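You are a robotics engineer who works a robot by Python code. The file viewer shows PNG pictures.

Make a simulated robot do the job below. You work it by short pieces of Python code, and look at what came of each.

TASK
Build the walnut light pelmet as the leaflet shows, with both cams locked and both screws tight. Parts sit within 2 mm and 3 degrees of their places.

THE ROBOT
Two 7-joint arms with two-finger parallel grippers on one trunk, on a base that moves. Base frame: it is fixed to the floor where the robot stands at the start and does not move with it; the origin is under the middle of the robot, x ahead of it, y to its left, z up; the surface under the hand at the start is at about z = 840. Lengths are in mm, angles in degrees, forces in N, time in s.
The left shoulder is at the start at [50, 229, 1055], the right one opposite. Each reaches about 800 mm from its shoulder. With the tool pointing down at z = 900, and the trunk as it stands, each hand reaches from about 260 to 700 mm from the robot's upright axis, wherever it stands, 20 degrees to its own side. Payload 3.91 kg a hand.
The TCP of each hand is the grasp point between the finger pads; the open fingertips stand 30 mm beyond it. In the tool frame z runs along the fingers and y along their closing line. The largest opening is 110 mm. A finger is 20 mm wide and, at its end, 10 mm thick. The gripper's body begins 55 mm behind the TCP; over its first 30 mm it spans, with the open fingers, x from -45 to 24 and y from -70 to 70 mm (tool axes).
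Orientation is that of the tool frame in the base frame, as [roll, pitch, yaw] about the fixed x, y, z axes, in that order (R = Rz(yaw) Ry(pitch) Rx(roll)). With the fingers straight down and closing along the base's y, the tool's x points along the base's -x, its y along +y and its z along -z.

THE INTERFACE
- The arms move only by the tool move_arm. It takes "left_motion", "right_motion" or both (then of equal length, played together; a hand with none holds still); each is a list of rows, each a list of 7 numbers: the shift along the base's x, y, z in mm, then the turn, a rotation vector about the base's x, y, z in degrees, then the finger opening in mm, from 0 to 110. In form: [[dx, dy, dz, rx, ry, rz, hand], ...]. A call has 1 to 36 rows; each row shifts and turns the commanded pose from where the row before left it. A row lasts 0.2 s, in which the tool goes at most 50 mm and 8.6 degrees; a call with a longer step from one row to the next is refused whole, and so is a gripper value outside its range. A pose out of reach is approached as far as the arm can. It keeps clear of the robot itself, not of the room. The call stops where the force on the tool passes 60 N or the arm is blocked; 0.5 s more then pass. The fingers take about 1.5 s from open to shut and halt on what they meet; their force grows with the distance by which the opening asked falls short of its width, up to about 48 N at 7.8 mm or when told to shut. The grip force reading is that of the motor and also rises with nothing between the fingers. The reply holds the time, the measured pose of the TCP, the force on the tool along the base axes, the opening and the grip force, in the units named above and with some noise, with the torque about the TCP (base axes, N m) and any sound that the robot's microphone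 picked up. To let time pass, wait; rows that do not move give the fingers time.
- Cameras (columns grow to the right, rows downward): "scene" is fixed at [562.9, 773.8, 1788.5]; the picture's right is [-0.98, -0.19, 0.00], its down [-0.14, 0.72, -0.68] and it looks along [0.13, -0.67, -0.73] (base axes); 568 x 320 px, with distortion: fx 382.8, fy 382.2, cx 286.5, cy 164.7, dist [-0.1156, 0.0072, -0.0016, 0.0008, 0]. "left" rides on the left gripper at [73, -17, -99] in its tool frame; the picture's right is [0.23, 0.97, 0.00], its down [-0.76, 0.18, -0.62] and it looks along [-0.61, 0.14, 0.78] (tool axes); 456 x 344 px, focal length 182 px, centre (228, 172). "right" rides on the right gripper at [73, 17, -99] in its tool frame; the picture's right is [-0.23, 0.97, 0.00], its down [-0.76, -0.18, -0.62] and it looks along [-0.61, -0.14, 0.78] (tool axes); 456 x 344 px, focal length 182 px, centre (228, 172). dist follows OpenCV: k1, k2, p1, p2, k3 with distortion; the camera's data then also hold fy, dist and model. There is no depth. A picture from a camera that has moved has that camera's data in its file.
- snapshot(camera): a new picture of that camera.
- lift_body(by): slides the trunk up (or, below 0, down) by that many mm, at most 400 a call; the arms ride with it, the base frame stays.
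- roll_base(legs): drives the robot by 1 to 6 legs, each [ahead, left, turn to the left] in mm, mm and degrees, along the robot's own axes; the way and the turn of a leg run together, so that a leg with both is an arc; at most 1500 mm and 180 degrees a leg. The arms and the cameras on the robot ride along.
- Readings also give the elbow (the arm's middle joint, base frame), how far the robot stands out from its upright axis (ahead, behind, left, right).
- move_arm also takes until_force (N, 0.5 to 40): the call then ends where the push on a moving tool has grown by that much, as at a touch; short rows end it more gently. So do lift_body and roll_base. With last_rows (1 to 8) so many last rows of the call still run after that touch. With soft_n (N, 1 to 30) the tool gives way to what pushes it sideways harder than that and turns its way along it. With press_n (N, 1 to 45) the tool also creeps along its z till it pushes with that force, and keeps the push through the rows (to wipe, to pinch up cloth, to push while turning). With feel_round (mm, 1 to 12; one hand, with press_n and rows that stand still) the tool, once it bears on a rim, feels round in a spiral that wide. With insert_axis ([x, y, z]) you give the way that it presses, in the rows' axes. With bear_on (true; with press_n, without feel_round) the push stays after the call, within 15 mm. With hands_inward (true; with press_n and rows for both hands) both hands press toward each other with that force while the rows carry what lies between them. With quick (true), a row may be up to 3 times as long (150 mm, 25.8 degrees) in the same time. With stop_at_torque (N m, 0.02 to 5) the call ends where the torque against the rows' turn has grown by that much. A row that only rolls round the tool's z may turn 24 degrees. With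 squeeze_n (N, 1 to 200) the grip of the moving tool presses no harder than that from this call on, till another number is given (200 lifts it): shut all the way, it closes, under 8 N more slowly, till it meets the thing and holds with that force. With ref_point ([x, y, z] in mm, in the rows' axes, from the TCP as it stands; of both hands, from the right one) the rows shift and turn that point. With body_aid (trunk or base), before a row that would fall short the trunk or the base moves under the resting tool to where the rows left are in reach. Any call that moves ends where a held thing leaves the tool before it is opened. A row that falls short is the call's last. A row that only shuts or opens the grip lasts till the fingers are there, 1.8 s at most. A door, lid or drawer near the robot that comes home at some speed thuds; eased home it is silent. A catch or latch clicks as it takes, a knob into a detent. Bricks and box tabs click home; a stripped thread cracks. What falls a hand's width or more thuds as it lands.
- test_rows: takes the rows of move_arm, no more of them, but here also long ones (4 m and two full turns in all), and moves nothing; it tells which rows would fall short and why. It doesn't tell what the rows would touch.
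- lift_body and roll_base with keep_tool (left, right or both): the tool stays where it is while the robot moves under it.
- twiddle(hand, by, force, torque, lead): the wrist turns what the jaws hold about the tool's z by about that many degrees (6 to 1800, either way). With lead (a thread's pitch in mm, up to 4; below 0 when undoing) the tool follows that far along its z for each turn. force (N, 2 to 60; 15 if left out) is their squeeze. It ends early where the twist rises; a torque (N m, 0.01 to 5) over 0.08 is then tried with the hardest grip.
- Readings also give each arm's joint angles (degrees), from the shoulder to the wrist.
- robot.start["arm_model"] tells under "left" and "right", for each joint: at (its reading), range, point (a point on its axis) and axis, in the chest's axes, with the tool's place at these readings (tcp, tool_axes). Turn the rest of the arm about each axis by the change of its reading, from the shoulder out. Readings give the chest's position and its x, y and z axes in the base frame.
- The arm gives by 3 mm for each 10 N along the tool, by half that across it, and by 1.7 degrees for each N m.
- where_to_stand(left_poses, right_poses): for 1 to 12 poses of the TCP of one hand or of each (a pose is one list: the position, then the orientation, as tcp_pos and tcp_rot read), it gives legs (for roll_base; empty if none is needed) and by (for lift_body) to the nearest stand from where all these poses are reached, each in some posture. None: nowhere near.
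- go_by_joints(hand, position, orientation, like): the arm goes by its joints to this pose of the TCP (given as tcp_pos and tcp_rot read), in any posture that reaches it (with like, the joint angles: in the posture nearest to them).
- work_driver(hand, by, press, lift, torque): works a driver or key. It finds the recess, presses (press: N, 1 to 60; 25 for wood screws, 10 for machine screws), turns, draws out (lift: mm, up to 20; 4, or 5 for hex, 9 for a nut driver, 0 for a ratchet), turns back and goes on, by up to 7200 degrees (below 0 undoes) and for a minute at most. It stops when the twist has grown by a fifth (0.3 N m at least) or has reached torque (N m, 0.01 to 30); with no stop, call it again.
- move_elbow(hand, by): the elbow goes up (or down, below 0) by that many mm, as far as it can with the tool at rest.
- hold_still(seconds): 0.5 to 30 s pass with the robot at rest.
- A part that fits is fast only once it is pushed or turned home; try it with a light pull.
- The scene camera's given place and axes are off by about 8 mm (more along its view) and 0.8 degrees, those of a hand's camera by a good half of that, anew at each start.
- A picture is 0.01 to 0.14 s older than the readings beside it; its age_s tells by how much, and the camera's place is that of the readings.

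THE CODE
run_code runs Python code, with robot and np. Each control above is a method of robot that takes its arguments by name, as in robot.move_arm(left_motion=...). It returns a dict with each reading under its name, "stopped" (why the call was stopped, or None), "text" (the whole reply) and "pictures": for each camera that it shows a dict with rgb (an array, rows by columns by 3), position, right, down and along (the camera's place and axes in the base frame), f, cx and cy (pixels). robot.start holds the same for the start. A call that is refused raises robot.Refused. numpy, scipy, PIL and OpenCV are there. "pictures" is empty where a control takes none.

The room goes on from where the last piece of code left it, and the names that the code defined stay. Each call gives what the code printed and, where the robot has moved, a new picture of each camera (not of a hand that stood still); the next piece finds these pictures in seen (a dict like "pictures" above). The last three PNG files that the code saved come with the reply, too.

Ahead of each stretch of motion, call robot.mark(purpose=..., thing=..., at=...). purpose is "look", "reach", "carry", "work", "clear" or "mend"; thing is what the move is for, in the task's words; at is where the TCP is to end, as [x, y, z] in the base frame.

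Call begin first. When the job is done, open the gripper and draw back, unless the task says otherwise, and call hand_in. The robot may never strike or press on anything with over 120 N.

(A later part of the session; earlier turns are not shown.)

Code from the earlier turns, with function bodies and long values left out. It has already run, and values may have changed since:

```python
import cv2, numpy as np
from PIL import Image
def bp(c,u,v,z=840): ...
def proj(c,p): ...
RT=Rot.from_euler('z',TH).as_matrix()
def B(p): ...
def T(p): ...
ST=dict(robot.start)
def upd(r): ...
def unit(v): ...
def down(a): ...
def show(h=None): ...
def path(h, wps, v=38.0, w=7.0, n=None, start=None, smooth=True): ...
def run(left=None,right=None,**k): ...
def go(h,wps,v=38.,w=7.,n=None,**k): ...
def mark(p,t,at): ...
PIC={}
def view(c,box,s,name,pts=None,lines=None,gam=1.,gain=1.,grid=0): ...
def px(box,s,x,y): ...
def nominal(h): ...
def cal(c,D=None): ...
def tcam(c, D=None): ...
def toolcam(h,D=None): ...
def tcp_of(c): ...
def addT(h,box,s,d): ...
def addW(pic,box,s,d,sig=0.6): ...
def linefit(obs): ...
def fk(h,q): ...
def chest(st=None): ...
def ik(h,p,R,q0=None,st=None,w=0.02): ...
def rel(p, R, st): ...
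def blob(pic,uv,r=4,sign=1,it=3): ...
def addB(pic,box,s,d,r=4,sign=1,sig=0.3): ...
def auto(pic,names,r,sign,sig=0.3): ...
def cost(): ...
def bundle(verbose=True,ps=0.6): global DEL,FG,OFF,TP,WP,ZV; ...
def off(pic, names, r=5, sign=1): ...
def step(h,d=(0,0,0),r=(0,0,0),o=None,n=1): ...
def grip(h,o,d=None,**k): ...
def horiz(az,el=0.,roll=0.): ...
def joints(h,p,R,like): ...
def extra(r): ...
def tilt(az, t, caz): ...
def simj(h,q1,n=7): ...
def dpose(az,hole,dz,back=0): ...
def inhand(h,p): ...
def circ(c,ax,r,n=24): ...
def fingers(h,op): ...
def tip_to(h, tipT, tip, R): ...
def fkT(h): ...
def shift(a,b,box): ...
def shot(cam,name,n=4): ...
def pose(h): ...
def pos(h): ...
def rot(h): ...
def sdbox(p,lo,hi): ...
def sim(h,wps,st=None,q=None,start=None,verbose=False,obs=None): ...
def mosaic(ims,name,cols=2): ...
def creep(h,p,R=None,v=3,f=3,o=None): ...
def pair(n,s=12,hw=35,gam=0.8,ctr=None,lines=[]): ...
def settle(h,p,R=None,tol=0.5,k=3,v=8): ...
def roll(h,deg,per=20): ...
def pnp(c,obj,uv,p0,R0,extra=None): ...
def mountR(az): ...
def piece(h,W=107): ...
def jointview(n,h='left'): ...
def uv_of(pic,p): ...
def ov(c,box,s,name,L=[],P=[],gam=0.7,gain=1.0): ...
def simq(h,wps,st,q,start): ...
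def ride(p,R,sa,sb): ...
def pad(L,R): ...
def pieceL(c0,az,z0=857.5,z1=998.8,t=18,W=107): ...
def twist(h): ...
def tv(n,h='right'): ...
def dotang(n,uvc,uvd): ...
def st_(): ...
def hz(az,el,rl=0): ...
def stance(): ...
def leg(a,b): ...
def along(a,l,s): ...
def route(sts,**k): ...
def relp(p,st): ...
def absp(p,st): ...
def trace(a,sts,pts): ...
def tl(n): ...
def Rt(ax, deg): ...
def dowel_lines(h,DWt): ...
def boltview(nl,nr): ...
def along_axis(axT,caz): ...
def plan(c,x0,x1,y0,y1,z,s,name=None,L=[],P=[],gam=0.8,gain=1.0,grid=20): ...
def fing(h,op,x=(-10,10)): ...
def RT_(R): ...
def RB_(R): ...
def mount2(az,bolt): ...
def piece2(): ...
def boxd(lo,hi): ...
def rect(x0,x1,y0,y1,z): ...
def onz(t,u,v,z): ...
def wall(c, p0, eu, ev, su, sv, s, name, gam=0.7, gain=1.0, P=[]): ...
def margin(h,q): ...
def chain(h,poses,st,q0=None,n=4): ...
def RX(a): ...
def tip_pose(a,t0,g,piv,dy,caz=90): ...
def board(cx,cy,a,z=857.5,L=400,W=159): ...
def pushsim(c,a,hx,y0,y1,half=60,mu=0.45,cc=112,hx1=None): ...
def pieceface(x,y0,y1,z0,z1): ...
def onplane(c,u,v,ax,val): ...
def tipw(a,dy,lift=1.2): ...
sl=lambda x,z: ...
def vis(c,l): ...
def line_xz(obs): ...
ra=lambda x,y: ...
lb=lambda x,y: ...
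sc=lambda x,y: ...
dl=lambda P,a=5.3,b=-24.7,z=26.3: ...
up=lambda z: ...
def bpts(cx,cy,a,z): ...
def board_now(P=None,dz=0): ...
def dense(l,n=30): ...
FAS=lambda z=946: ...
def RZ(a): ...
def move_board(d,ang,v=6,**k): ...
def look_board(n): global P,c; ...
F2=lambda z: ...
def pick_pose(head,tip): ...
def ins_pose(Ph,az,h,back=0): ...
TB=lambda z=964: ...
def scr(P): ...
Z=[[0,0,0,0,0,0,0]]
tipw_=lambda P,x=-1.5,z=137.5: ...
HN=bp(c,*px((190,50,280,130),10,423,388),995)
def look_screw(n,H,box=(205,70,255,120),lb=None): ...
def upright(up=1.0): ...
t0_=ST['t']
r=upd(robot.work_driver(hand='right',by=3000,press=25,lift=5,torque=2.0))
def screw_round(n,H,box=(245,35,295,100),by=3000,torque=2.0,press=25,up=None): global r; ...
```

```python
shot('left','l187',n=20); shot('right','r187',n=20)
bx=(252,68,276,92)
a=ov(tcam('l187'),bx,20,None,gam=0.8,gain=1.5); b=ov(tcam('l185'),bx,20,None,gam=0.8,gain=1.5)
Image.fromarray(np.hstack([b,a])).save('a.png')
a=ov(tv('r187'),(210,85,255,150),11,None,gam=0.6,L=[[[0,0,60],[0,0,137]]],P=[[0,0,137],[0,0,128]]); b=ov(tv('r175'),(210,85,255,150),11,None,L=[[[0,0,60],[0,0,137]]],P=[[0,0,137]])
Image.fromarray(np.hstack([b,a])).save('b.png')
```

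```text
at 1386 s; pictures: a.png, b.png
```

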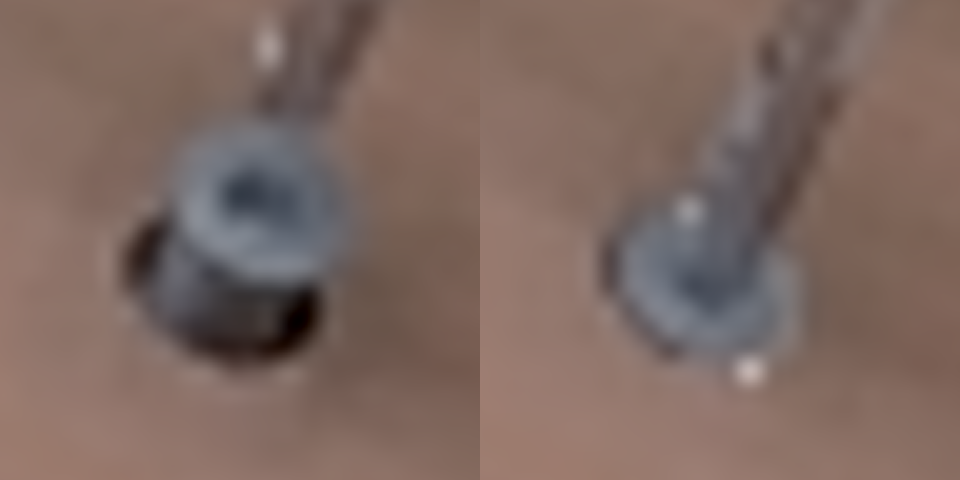

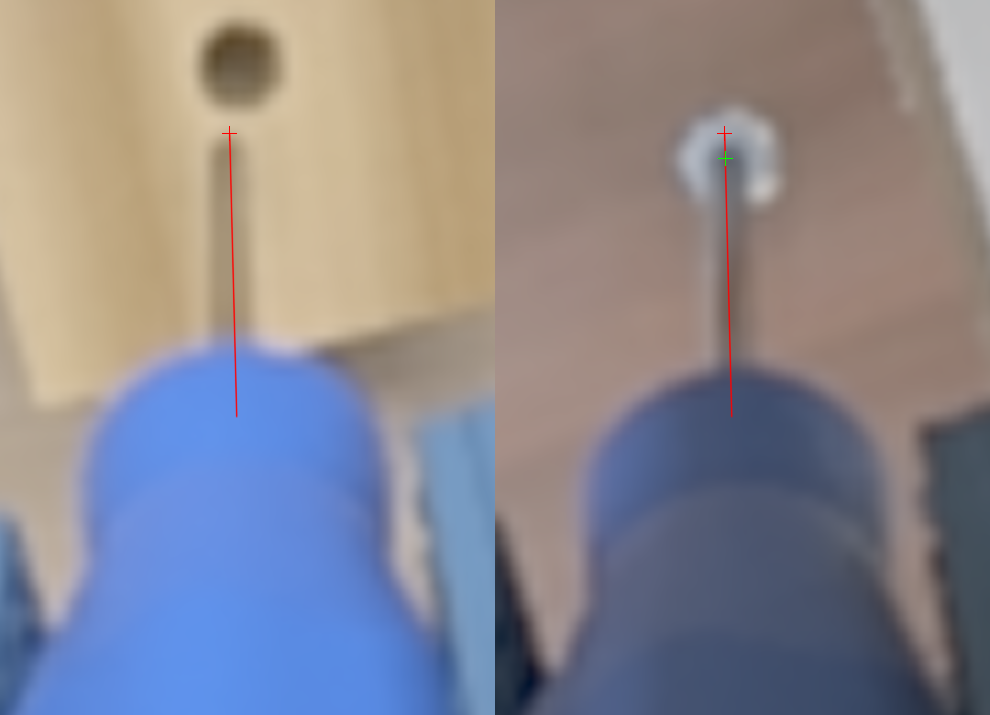

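```python
run(right=Z*8,press_n=20)
show('right')
def turn_step(a,press=20,**k):
    R=rot('right'); w=R[:,2]*a; ref=R@np.array([-1.0,0,134.])
    n=max(1,int(np.ceil(abs(a)/4)))
    run(right=[[0,0,0]+[float(x) for x in w/n]+[0]]*n+Z*3,press_n=press,ref_point=[float(x) for x in ref],**k)
    Rt_=RT.T@rot('right'); caz=np.degrees(np.arctan2(Rt_[1,0],Rt_[0,0]))
    print('caz %.1f twist %.2f op %.1f z %.1f'%(caz,twist('right'),ST['right_opening'],T(pos('right'))[2]),T(ST['right_ft_force']))
for i in range(3):
    turn_step(4)
    if abs(twist('right'))>0.9: break
shot('left','l188',n=10); ov(tcam('l188'),bx,20,'a.png',gam=0.8,gain=1.5)
```

```text
right T [ 489.3  -234.82 1097.53] z [0.002, 0.015, -1.0] x [-0.149, -0.989, -0.015] op 26.5 gf 48.1 F [-1.35 -1.44 20.1 ] M [-0.07, 0.04, 0.0]
    j [84.6, 14.2, -78.0, 116.6, 89.4, -101.4, 54.7] elbow [ 687.52 -453.88 1224.1 ]
base T [ 233.25 -420.33] hd 34.3 chest z 1248.6 t 1387.3 stopped None
caz -102.4 twist 0.05 op 26.5 z 1097.2 [-0.7  -0.83 18.8 ]
caz -105.4 twist -0.48 op 26.6 z 1097.0 [-0.4  -0.43 17.5 ]
caz -108.0 twist -1.13 op 26.7 z 1096.3 [ 1.97 -0.67 20.2 ]
at 1391 s; pictures: scene, right, a.png
```

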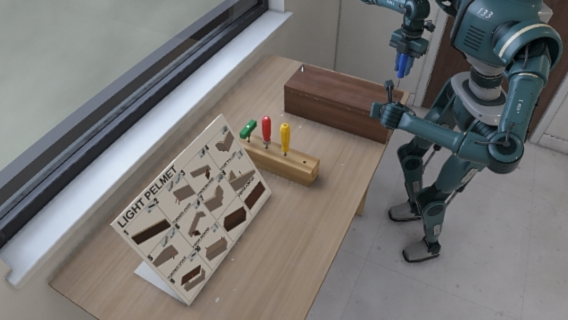

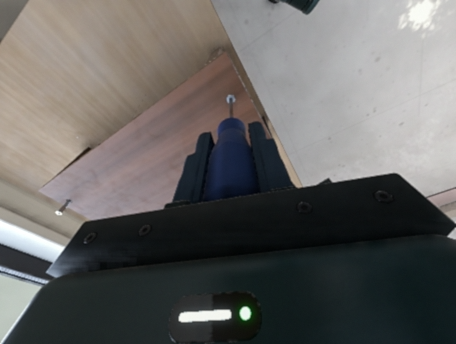

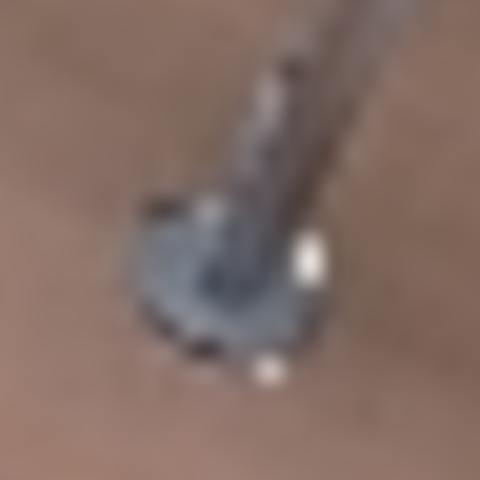

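```python
for i in range(4):
    turn_step(3)
    if abs(twist('right'))>1.9 or ST['right_opening']>27.6: break
shot('left','l189',n=10); ov(tcam('l189'),bx,20,'a.png',gam=0.8,gain=1.5)
```

```text
caz -111.7 twist -1.07 op 27.7 z 1096.7 [ 0.92 -0.67 18.9 ]
at 1392 s; pictures: scene, right, a.png
```

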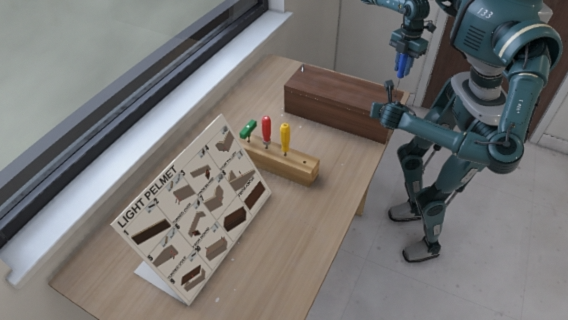

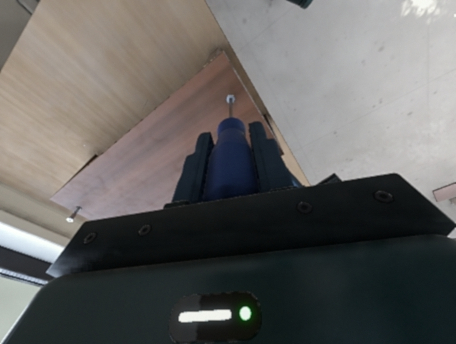

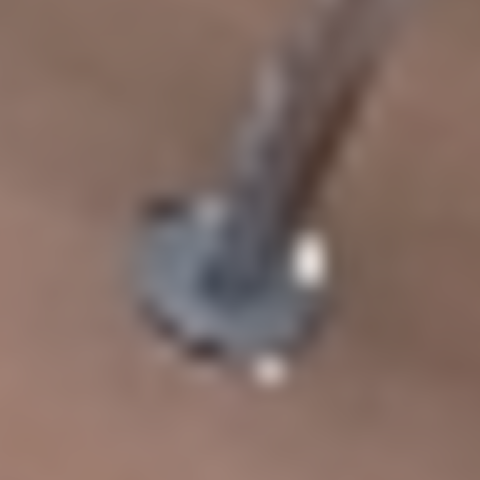

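```python
t=tv('r187'); hs=onz(t,*px((210,85,255,150),11,728-495,160),133.0); print('head in tool',hs)
turn_step(-9,press=10)
mark('reach','screw',(848,-227,1140))
p=T(pos('right'))
go('right',[(p+np.array([0,0,14]),None,0)],v=5)
show('right')
HF=np.array([848,-227.2,995.]); RDf=down(-20)
pr=HF+np.array([0,0,20])-T(RDf@np.array([hs[0],hs[1],134.]))
wr=[((520,-232,1150),down(-95),0),((780,-228,1158),down(-30),0),(pr,RDf,0)]
sim('right',wr)
go('right',wr)
show()
shot('right','r190',n=12)
P=PIC['r190']
ov(tcam('r190'),(205,70,255,120),18,'a.png',L=[circ(HF,[0,0,1],5),TB(),circ([HF[0],HF[1],964],[0,0,1],5.7)])
```

```text
head in tool [ -1.75   0.02 133.  ]
caz -104.5 twist -0.02 op 26.7 z 1096.8 [-0.1  -0.03 10.8 ]
right T [ 488.97 -234.14 1105.35] z [0.002, 0.007, -1.0] x [-0.253, -0.967, -0.007] op 26.7 gf 47.9 F [-0.25  0.14 -0.4 ] M [0.02, -0.0, 0.0]
    j [88.4, 14.2, -79.4, 115.9, 92.8, -99.7, 60.7] elbow [ 691.17 -452.81 1244.9 ]
base T [ 233.25 -420.33] hd 34.3 chest z 1246.8 t 1394.4 stopped None
right end q [  94.86   18.34  -78.66   46.36   84.42 -102.48  -97.83] el [ 695.1  -478.04 1276.16] err 0 near: {}
left T [ 489.23 -118.57  989.27] z [0.225, -0.807, -0.546] x [0.13, -0.531, 0.838] op 0.2 gf 34.9 F [-0.95  0.04 34.5 ] M [-0.69, -0.18, -0.01]
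    j [51.5, 51.9, -68.7, 102.4, -59.1, 63.8, -78.9] elbow [ 149.59   83.44 1126.7 ]
right T [ 850.48 -227.45 1149.5 ] z [0.003, -0.008, -1.0] x [0.942, -0.336, 0.005] op 26.7 gf 48.5 F [-0.04  0.51 -1.1 ] M [-0.05, 0.02, 0.01]
    j [96.2, 18.8, -82.8, 46.8, 87.8, -101.2, -97.9] elbow [ 699.56 -477.24 1283.  ]
base T [ 233.25 -420.33] hd 34.3 chest z 1248.0 t 1397.8 stopped None
at 1398 s; pictures: scene, right, a.png
```

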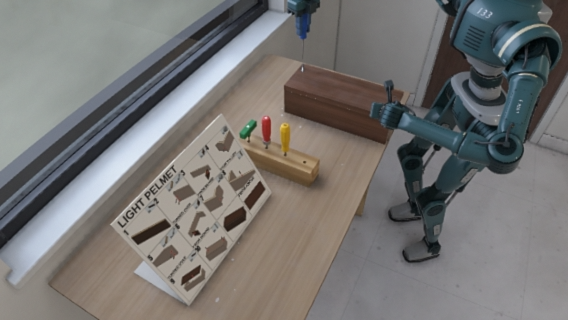

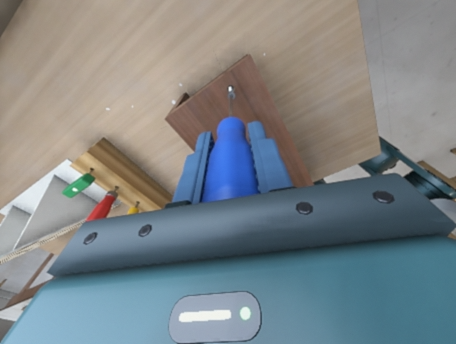

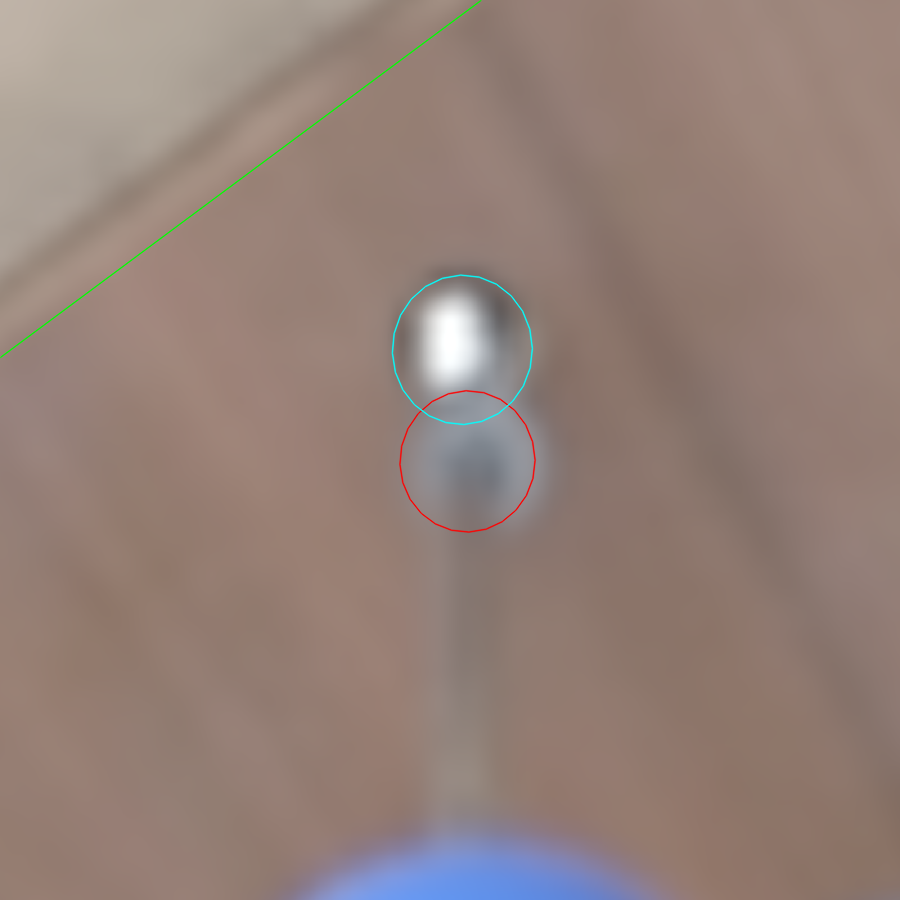

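```python
c=tcam('r190'); HF=bp(c,*px((205,70,255,120),18,475,465),995.3); print(HF)
TIP=np.array([-1.6,0,135.5])
d=HF+np.array([0,0,5])-(P['tcp']+P['R']@TIP); print(d)
run(right=[list(B(d/4))+[0,0,0,0]]*4+Z)
show('right')
def look_far(n,zh):
    shot('right','r%d'%n,n=12); shot('scene','s%d'%n,n=12); P=PIC['r%d'%n]
    t=tv('r%d'%n); zz=P['tcp'][2]-zh
    a=ov(t,(215,80,247,115),15,None,L=[circ([TIP[0],TIP[1],zz],[0,0,1],5),circ([TIP[0],TIP[1],P['tcp'][2]-964],[0,0,1],5.7)])
    cs=tcam('s%d'%n); u,v=proj(cs,[HF[0],HF[1],980]); b=ov(cs,(int(u)-9,int(v)-14,int(u)+11,int(v)+7),25,None)
    Image.fromarray(np.hstack([a,b])).save('a.png')
look_far(191,995.3)
```

```text
[ 847.56 -227.62  995.3 ]
[ -1.77   0.4  -13.7 ]
right T [ 848.73 -227.18 1136.1 ] z [0.002, -0.006, -1.0] x [0.941, -0.339, 0.004] op 26.7 gf 48.4 F [-1.06 -0.31 -1.  ] M [0.03, -0.01, -0.01]
    j [94.8, 19.6, -82.8, 48.6, 87.3, -100.0, -96.7] elbow [ 696.87 -477.3  1274.3 ]
base T [ 233.25 -420.33] hd 34.3 chest z 1248.0 t 1399.0 stopped None
at 1399 s; pictures: scene, right, a.png
```

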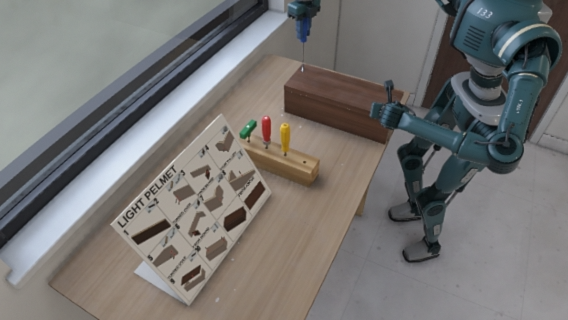

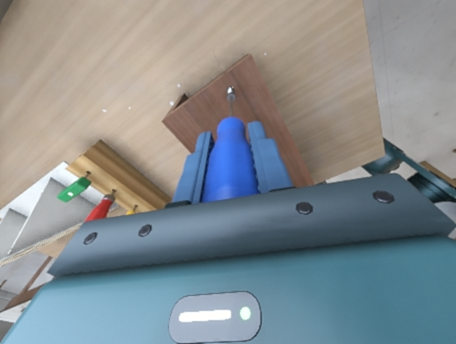

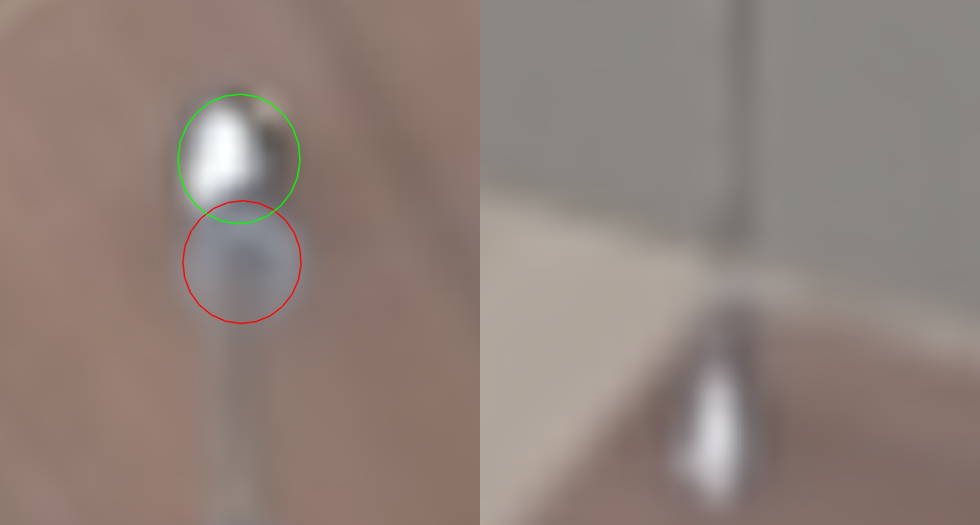

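```python
mark('work','screw',(848,-227,1100))
TOT=0
def far_round(n,by=3000,up=None):
    global r,TOT
    if up is not None: upright(up)
    t0_=ST['t']
    r=upd(robot.work_driver(hand='right',by=by,press=25,lift=5,torque=2.0)); extra(r)
    TOT+=r['turned']
    show('right'); print(ST['t']-t0_,'TOT',TOT,'head',995.3-TOT/120,'left',T(pos('left')),T(ST['left_ft_force']),'tip z',T(pos('right'))[2]-135)
    look_far(n,995.3-TOT/120)
far_round(192)
```

```text
>> turned: 702.0
right T [ 848.16 -229.58 1124.63] z [0.001, 0.004, -1.0] x [-0.202, 0.979, 0.004] op 26.7 gf 48.4 F [-1.1   0.93 -1.4 ] M [-0.02, 0.04, -0.03]
    j [76.5, 11.4, -36.1, 50.9, 43.1, -116.3, 134.1] elbow [ 683.28 -449.7  1193.7 ]
base T [ 233.25 -420.33] hd 34.3 chest z 1248.4 t 1452.3 stopped None
53.299999999999955 TOT 702.0 head 989.4499999999999 left [ 489.48 -119.17  989.85] [-0.71 -0.42 35.9 ] tip z 989.6277997506377
at 1452 s; pictures: scene, right, a.png
```

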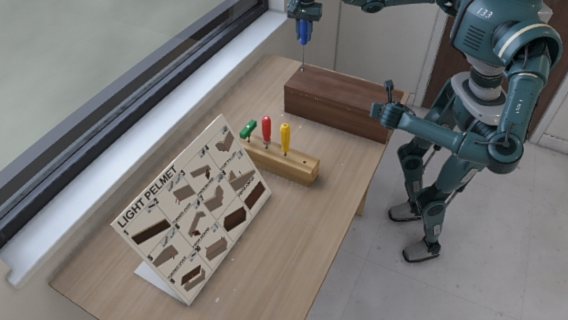

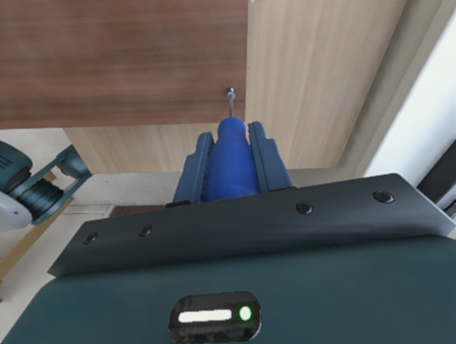

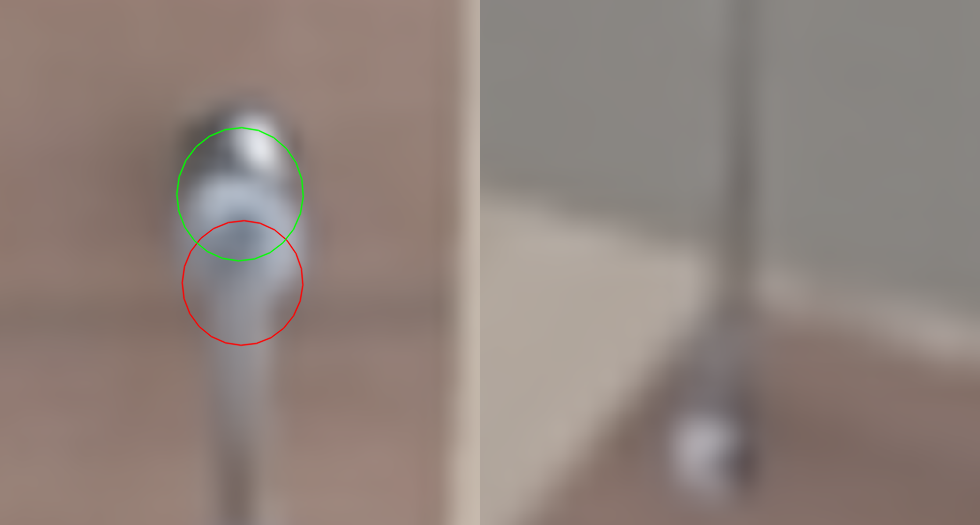

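```python
far_round(193)
```

```text
>> turned: 966.0
right T [ 847.01 -228.65 1117.59] z [-0.003, 0.002, -1.0] x [-0.456, 0.89, 0.003] op 26.7 gf 47.9 F [ 0.05  0.54 -1.4 ] M [0.03, -0.01, -0.03]
    j [74.8, 10.3, -33.7, 50.8, 39.9, -116.3, 117.5] elbow [ 680.97 -444.65 1189.6 ]
base T [ 233.25 -420.33] hd 34.3 chest z 1253.6 t 1500.5 stopped None
48.200000000000045 TOT 1668.0 head 981.4 left [ 489.76 -118.14  989.84] [-0.03  0.1  35.2 ] tip z 982.5881160619906
at 1501 s; pictures: scene, right, a.png
```

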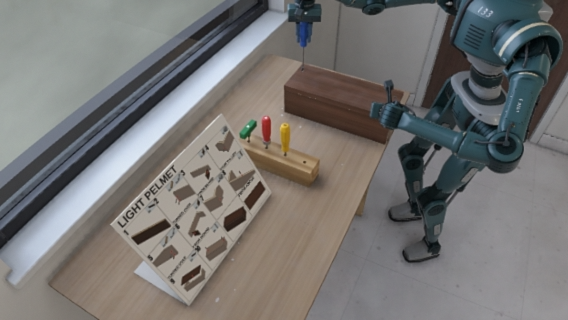

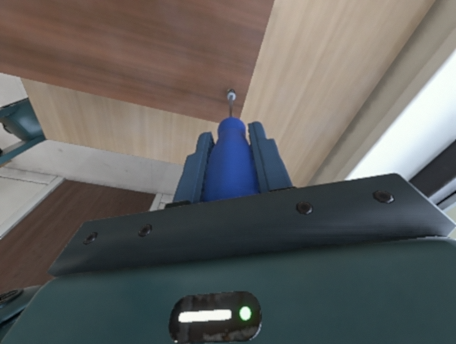

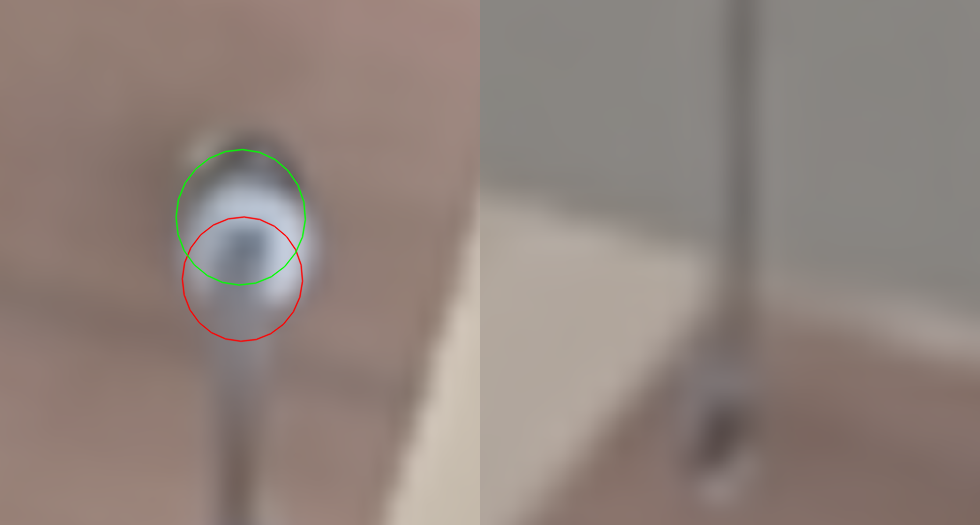

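```python
def far_round(n,by=3000,torque=2.0):
    global r,TOT
    t0_=ST['t']
    r=upd(robot.work_driver(hand='right',by=by,press=25,lift=5,torque=torque)); extra(r)
    TOT+=r['turned']
    show('right'); print(ST['t']-t0_,'TOT',TOT,'head',991.3-TOT/120,'left',T(pos('left')),T(ST['left_ft_force']),'tip z',T(pos('right'))[2]-135)
    look_far(n,991.3-TOT/120)
far_round(194,torque=0.7)
```

```text
>> turned: 392.0
  >> stopped: the twist has grown
right T [ 846.75 -228.43 1109.24] z [-0.002, 0.007, -1.0] x [-0.98, -0.198, 0.001] op 26.7 gf 48.0 F [-1.07 -0.62  0.9 ] M [0.01, 0.12, -0.47]
    j [73.9, 12.0, -36.9, 51.8, 43.4, -114.0, 44.5] elbow [ 682.89 -453.36 1189.5 ]
base T [ 233.25 -420.33] hd 34.3 chest z 1258.6 t 1525.6 stopped the twist has grown
25.09999999999991 TOT 2060.0 head 974.1333333333333 left [ 489.39 -118.56  989.86] [ 1.04 -1.05 33.6 ] tip z 974.2405999926764
at 1526 s; pictures: scene, right, a.png
```

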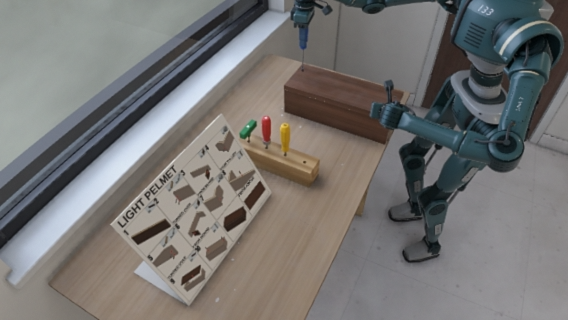

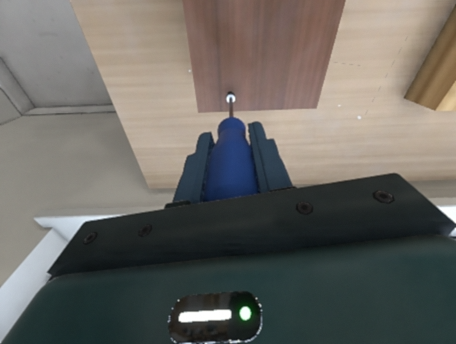

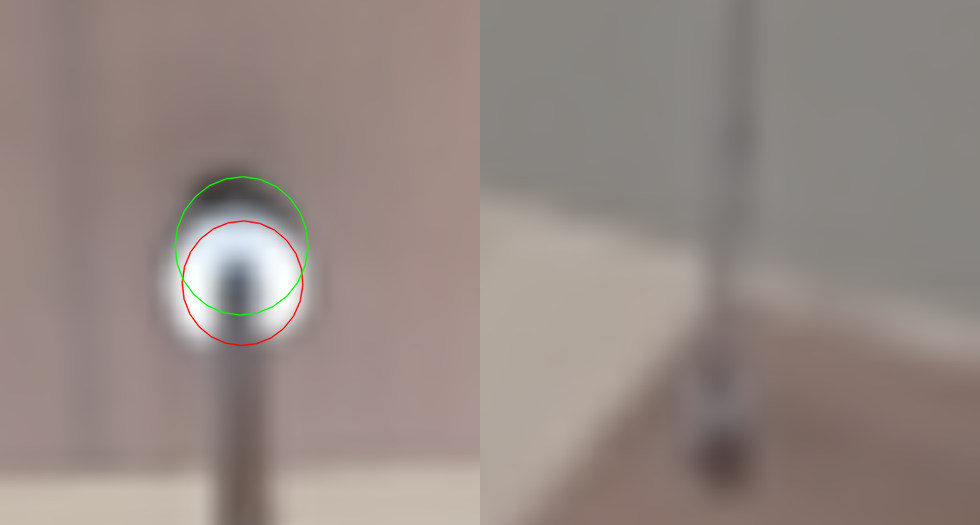

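```python
def turn_step(a,press=20,per=4,**k):
    R=rot('right'); w=R[:,2]*a; ref=R@np.array([-1.0,0,134.])
    n=max(1,int(np.ceil(abs(a)/per)))
    rr=run(right=[[0,0,0]+[float(x) for x in w/n]+[0]]*n+Z*2,press_n=press,ref_point=[float(x) for x in ref],**k)
    Rt_=RT.T@rot('right'); caz=np.degrees(np.arctan2(Rt_[1,0],Rt_[0,0]))
    print('caz %.1f j7 %.0f twist %.2f op %.1f z %.1f'%(caz,ST['right_joint angles'][6],twist('right'),ST['right_opening'],T(pos('right'))[2]),T(ST['right_ft_force']))
    return rr
run(right=Z*4,press_n=20)
for i in range(3): turn_step(30,per=8)
```

```text
caz 163.6 j7 71 twist -0.70 op 26.7 z 1108.8 [-1.54 -2.22 19.6 ]
caz 133.8 j7 98 twist -0.72 op 26.7 z 1108.7 [-1.11 -3.34 19.9 ]
caz 103.7 j7 126 twist -0.67 op 26.7 z 1108.1 [-3.4 -3.7 18.8]
at 1531 s; pictures: scene, right
```

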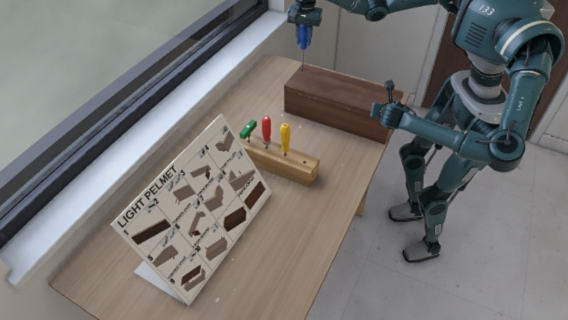

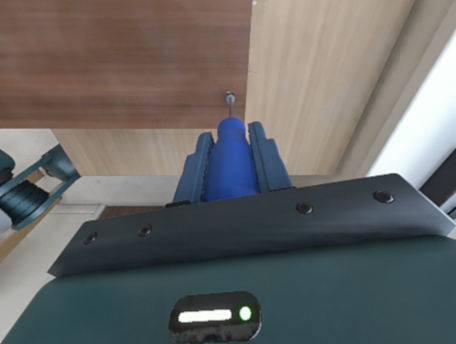

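```python
turn_step(-5,press=6)
TOT+=80
far_round(195,torque=0.9)
```

```text
caz 107.0 j7 124 twist -0.02 op 26.7 z 1107.9 [-1.24 -1.82  5.8 ]
  >> turned: 378.0
right T [ 846.95 -229.83 1110.76] z [0.006, 0.005, -1.0] x [-0.157, 0.988, 0.004] op 26.7 gf 48.2 F [ 0.18 -0.26 -1.5 ] M [-0.01, -0.0, 0.01]
    j [71.1, 9.3, -29.2, 53.2, 34.5, -116.3, 134.1] elbow [ 674.52 -443.62 1180.4 ]
base T [ 233.25 -420.33] hd 34.3 chest z 1262.6 t 1578.5 stopped None
46.700000000000045 TOT 2518.0 head 970.3166666666666 left [ 489.44 -117.66  990.02] [-0.02  0.41 35.2 ] tip z 975.7631336056825
at 1579 s; pictures: scene, right, a.png
```

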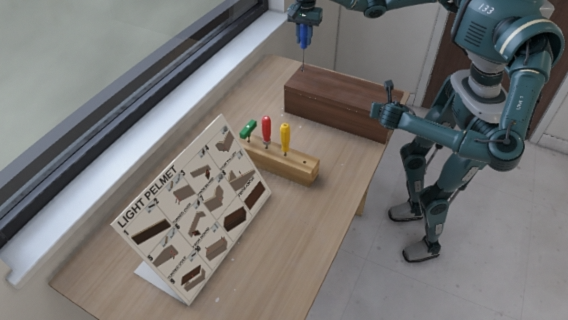

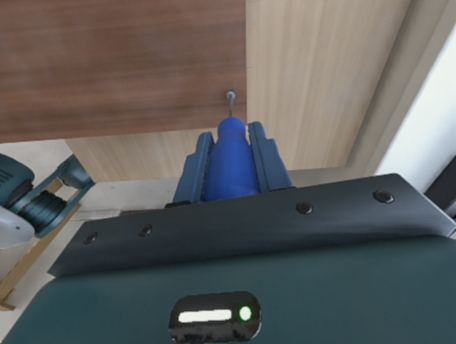

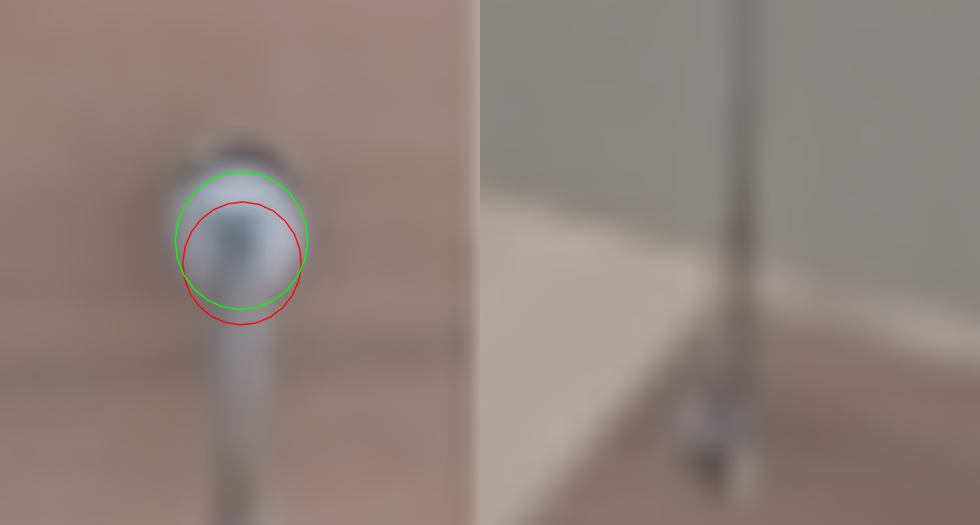

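```python
far_round(196,torque=0.9)
```

```text
>> turned: 247.0
  >> stopped: the twist has grown
right T [ 846.99 -227.79 1103.42] z [0.011, 0.002, -1.0] x [0.766, -0.642, 0.007] op 26.7 gf 47.9 F [-1.34 -1.12  2.7 ] M [-0.06, 0.12, 0.01]
    j [78.2, 17.5, -54.9, 52.8, 60.4, -106.6, -78.4] elbow [ 697.34 -473.2  1211.8 ]
base T [ 233.25 -420.33] hd 34.3 chest z 1263.9 t 1600.8 stopped the twist has grown
22.299999999999955 TOT 2765.0 head 968.2583333333333 left [ 489.29 -117.76  990.03] [ 0.18 -0.26 34.7 ] tip z 968.42497418436
at 1601 s; pictures: scene, right, a.png
```

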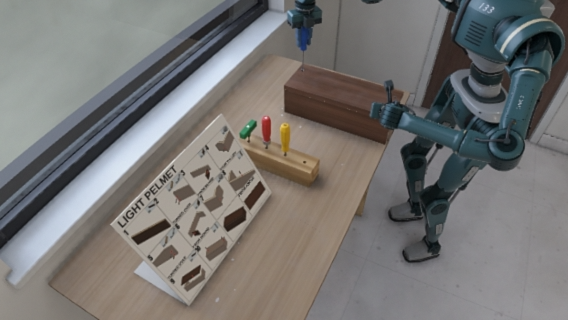

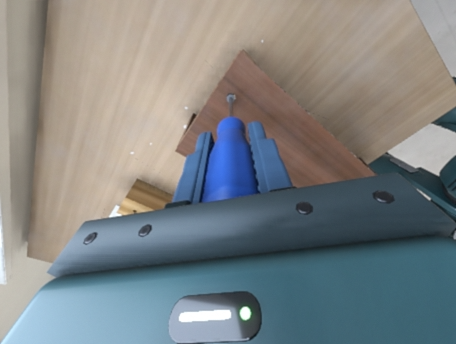

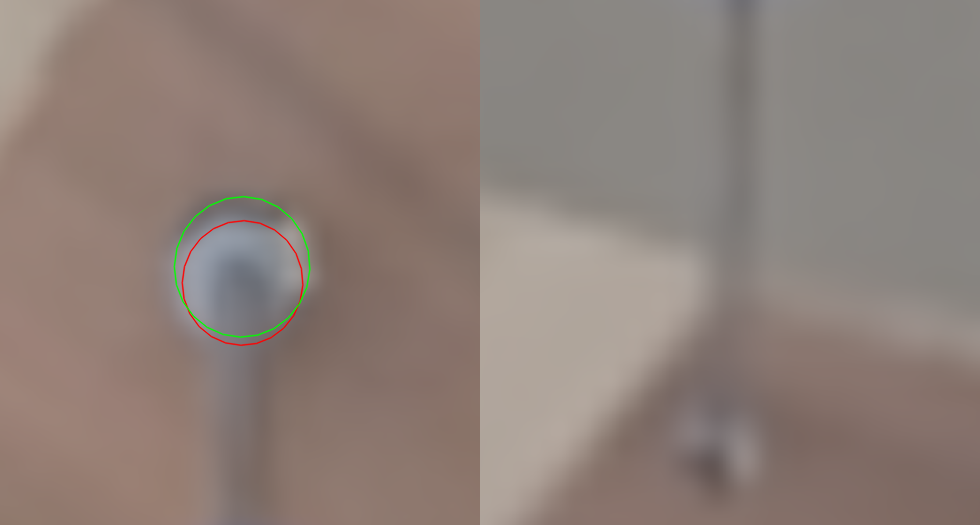

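```python
run(right=Z*4,press_n=20)
for a in (20,50,50,50,40):
    turn_step(a,per=8)
    if ST['right_opening']>27.3: break
```

```text
caz -58.2 j7 -61 twist -0.87 op 26.7 z 1103.8 [-0.6  -2.57 19.3 ]
caz -108.1 j7 -12 twist -0.91 op 26.7 z 1102.2 [-1.2 -4.1 18.9]
caz -157.9 j7 36 twist -0.89 op 26.7 z 1102.1 [-1.03 -3.95 18.8 ]
caz 151.9 j7 82 twist -0.96 op 26.7 z 1102.1 [-1.83 -4.08 19.2 ]
caz 111.9 j7 118 twist -0.93 op 26.8 z 1101.5 [-3.68 -5.24 19.8 ]
at 1611 s; pictures: scene, right
```

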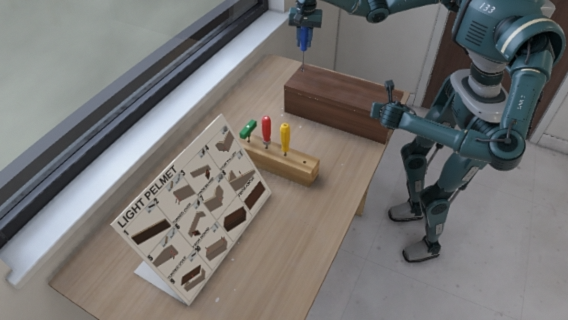

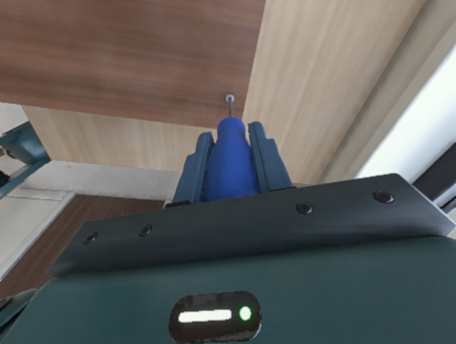

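```python
K0=np.array([860,145,960.])
ims=[]
for k in ['r167','r142','r143','r168','r169','r191']:
    c=tcam(k); u,v=proj(c,K0); d=np.linalg.norm(K0-c['position']); s=60*182/d/ (np.dot(unit(K0-c['position']),c['along']))
    s=int(s); print(k,c['position'].round(),round(d),round(u),round(v))
    o=ov(c,(int(u)-s,int(v)-s,int(u)+s,int(v)+s),330/(2*s),None,P=[[860,145,973],[860,147.5,907.5]]); ims.append(cv2.resize(o,(330,330)))
Image.fromarray(np.vstack([np.hstack(ims[:3]),np.hstack(ims[3:])])).save('a.png')
best=[]
for k,c0 in PIC.items():
    if c0.get('cam') in('left','right'):
        c=tcam(k); dv=K0-c['position']
        if dv@c['along']>20:
            u,v=proj(c,K0)
            if 10<u<446 and 5<v<170: best.append((round(np.linalg.norm(dv)),k,round(u),round(v)))
print(sorted(best)[:12])
```

```text
r167 [ 592.  -31. 1168.] 382 162 115
r142 [ 701. -319. 1059.] 501 336 58
r143 [ 696. -247. 1046.] 433 355 52
r168 [ 721. -336. 1157.] 538 97 88
r169 [ 779. -290. 1113.] 468 64 87
r191 [ 908. -262. 1235.] 493 75 188
[(382, 'r167', 162, 115), (422, 'R3', 275, 132), (426, 'L2', 17, 122), (430, 'r145', 359, 43), (431, 'r144', 358, 50), (431, 'r146', 359, 45), (433, 'r143', 355, 52), (462, 'r171', 52, 78), (464, 'r170', 59, 84), (468, 'r169', 64, 87), (501, 'r142', 336, 58), (505, 'L1', 50, 162)]
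at 1611 s; pictures: a.png
```

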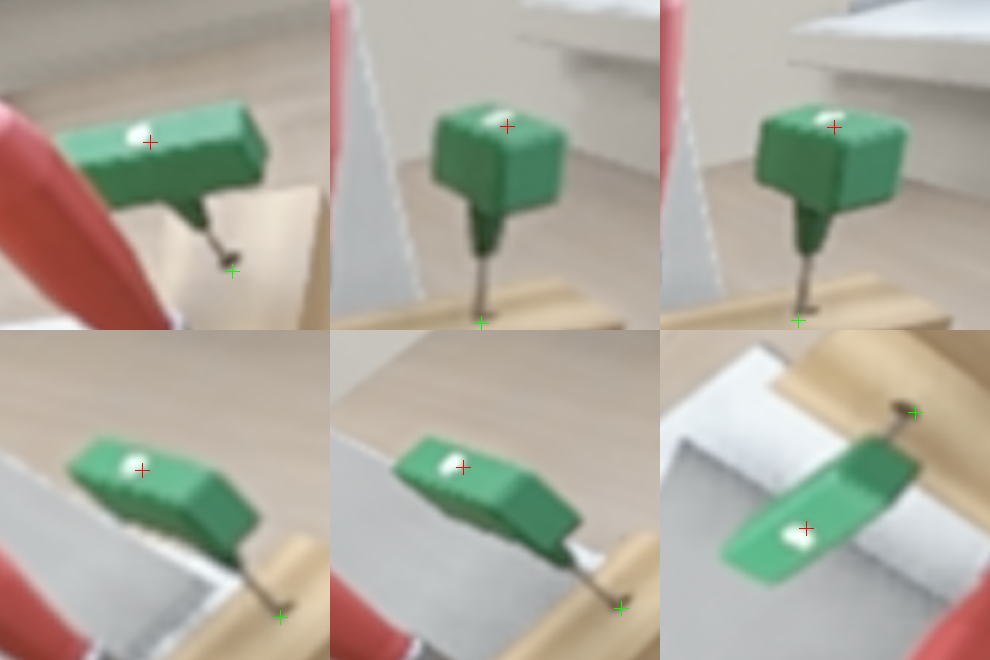

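```python
for st in [(235,150,10,1200),(250,150,8,1200),(240,180,12,1200),(235,150,10,1260)]:
    o=chain('right',[((658,148,1066),down(0)),((658,148,983),down(0)),((857,146,1075),down(0)),((857,146,965),down(0))],st,q0=[90,15,-80,60,85,-100,-120])
    print(st,[(np.round(x[0]).astype(int).tolist(),x[1]) for x in o])
for st in [(230,-420,34,1200)]:
    o=chain('right',[((490,-231,1090),down(0)),((848,-227,1090),down(0))],st,q0=[90,15,-80,60,85,-100,-120]); print([(np.round(x[0]).astype(int).tolist(),x[1]) for x in o])
```

```text
(235, 150, 10, 1200) [([88, 28, -78, 106, 92, -102, -93], 0.0), ([80, 29, -84, 106, 82, -94, -94], 0.0), ([93, 11, -81, 46, 85, -99, -135], 0.0), ([83, 11, -84, 47, 82, -89, -135], 0.0)]
(250, 150, 8, 1200) [([88, 26, -78, 107, 92, -102, -91], 0.0), ([80, 27, -84, 107, 82, -94, -92], 0.0), ([93, 10, -81, 49, 86, -99, -133], 0.0), ([83, 10, -84, 50, 82, -89, -132], 0.0)]
(240, 180, 12, 1200) [([88, 37, -77, 112, 93, -102, -92], 0.0), ([80, 38, -83, 113, 83, -94, -93], 0.0), ([92, 21, -80, 57, 86, -100, -132], 0.0), ([82, 21, -83, 58, 82, -89, -132], 0.0)]
(235, 150, 10, 1260) [([82, 29, -81, 106, 84, -97, -93], 0.0), ([74, 29, -87, 104, 75, -89, -95], 0.0), ([87, 12, -82, 48, 83, -94, -134], 0.0), ([77, 9, -85, 42, 79, -83, -137], 0.0)]
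[([94, 14, -79, 113, 99, -100, -46], 0.0), ([95, 18, -83, 46, 88, -100, -118], 0.0)]
at 1611 s; pictures: none, as the robot has not moved
```

```python
turn_step(-6,press=6)
mark('carry','hex driver',(658,148,985))
p=T(pos('right'))
run(left=[[0,0,5,0,0,0,0]]*4,right=[[0,0,4,0,0,0,0]]*4)
show()
S3=(238,180,12); s=list(stance())+[1260]; sS3=list(S3)+[1260]
pr,Rr_=ride([650,135,1135],RT.T@down(0),sS3,s); print(pr)
pl=absp(np.array([385,215,1065.]),s)
Rm=rot('right'); caz=np.degrees(np.arctan2(*(RT.T@Rm)[1::-1,0])); print(caz)
wr=[((800,-245,1135),down(190),0),((720,-265,1138),down(290),0),(pr,RT@Rr_,0)]
wl=[(T(pos('left'))+np.array([-3,12,35]),None,0),(pl,None,0)]
sim('right',wr); sim('left',wl)
trace(stance(),[(205,-150,20),S3],[relp(pr,s),relp(pl,s)])
```

```text
caz 115.8 j7 115 twist 0.06 op 26.7 z 1100.6 [-2.21 -2.42  3.7 ]
left T [ 487.21 -118.78  993.51] z [0.211, -0.792, -0.573] x [0.15, -0.553, 0.82] op 0.2 gf 34.8 F [-0.27 -0.5   0.2 ] M [0.02, -0.02, -0.02]
    j [50.6, 51.5, -69.2, 102.5, -61.7, 63.7, -77.8] elbow [ 153.92   83.25 1142.1 ]
right T [ 845.62 -226.09 1113.51] z [0.037, 0.018, -0.999] x [-0.437, 0.9, 0.0] op 26.7 gf 48.6 F [-0.17  0.58 -0.1 ] M [-0.03, -0.03, -0.01]
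    j [70.1, 9.9, -30.0, 56.1, 34.8, -115.6, 118.6] elbow [ 673.51 -446.93 1175.9 ]
base T [ 233.25 -420.33] hd 34.3 chest z 1267.8 t 1613.8 stopped None
[ 631.51 -305.63 1135.  ]
115.89161377661564
right end q [  73.53   34.49  -59.55  114.83   85.85 -114.44  -92.18] el [ 707.05 -569.62 1202.31] err 0 near: {}
left end q [ 54.48  65.67 -62.26 100.84 -49.82  78.26 -84.58] el [  91.58   93.34 1191.8 ] err 0 near: {}
[ 220. -354.   31.] [[625.0, -264.0], [441.0, 28.0]]
[ 211. -286.   27.] [[620.0, -222.0], [455.0, 81.0]]
[ 206. -218.   24.] [[618.0, -180.0], [473.0, 133.0]]
[ 205. -150.   20.] [[619.0, -137.0], [493.0, 184.0]]
[209. -67.  18.] [[623.0, -69.0], [509.0, 256.0]]
[216.  16.  16.] [[630.0, -1.0], [527.0, 328.0]]
[225.  98.  14.] [[639.0, 67.0], [547.0, 400.0]]
[238. 180.  12.] [[650.0, 135.0], [570.0, 470.0]]
at 1614 s; pictures: scene, right, left
```

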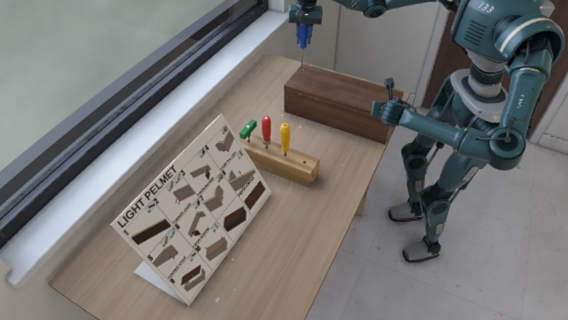

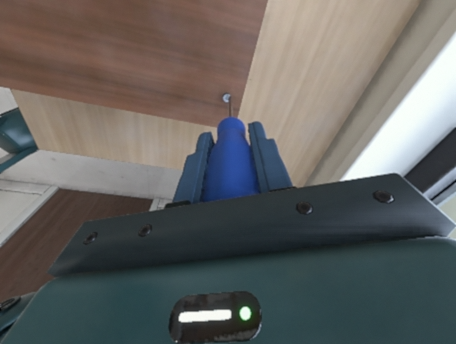

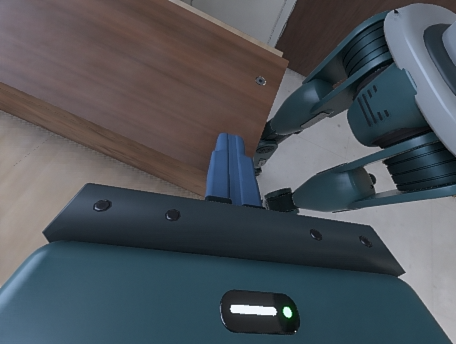

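```python
Rr=path('right',wr,w=8); L=path('left',wl,n=len(Rr)); L,Rr=pad(L,Rr); print(len(Rr))
run(left=L,right=Rr)
r=route([(200,-150,20),S3])
show()
go('right',[((659.5,148,1100),down(0),0),((659.8,148,1062),down(0),0)],v=25)
show('right')
shot('right','r197',n=8)
t=tv('r197'); P=PIC['r197']
ov(t,(210,70,250,120),16,'a.png',L=[circ([-1.2,0,P['tcp'][2]-907.5],[0,0,1],4.7)])
```

```text
35
left T [ 564.93  475.03 1063.17] z [-0.104, -0.814, -0.572] x [-0.07, -0.568, 0.82] op 0.2 gf 35.0 F [-0.37  0.2   0.1 ] M [0.0, 0.02, -0.01]
    j [54.2, 66.0, -61.5, 101.7, -49.8, 78.4, -84.0] elbow [ 296.23  713.94 1188.9 ]
right T [ 646.86  139.17 1134.53] z [-0.003, 0.002, -1.0] x [1.0, -0.0, -0.003] op 26.7 gf 48.2 F [0.1  0.03 0.  ] M [0.01, -0.02, -0.01]
    j [88.9, 39.9, -76.9, 115.3, 94.8, -101.3, -91.9] elbow [ 617.16 -157.31 1261.1 ]
base T [237.53 184.27] hd 12.4 chest z 1263.2 t 1627.6 stopped None
right T [ 658.87  147.04 1062.25] z [-0.002, 0.003, -1.0] x [1.0, -0.001, -0.002] op 26.7 gf 47.6 F [ 0.11 -0.38 -0.4 ] M [-0.02, -0.03, 0.0]
    j [82.3, 38.6, -81.3, 112.8, 86.1, -95.7, -94.3] elbow [ 617.67 -151.95 1223.2 ]
base T [237.45 183.83] hd 12.4 chest z 1254.9 t 1629.6 stopped None
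at 1630 s; pictures: scene, right, left, a.png
```

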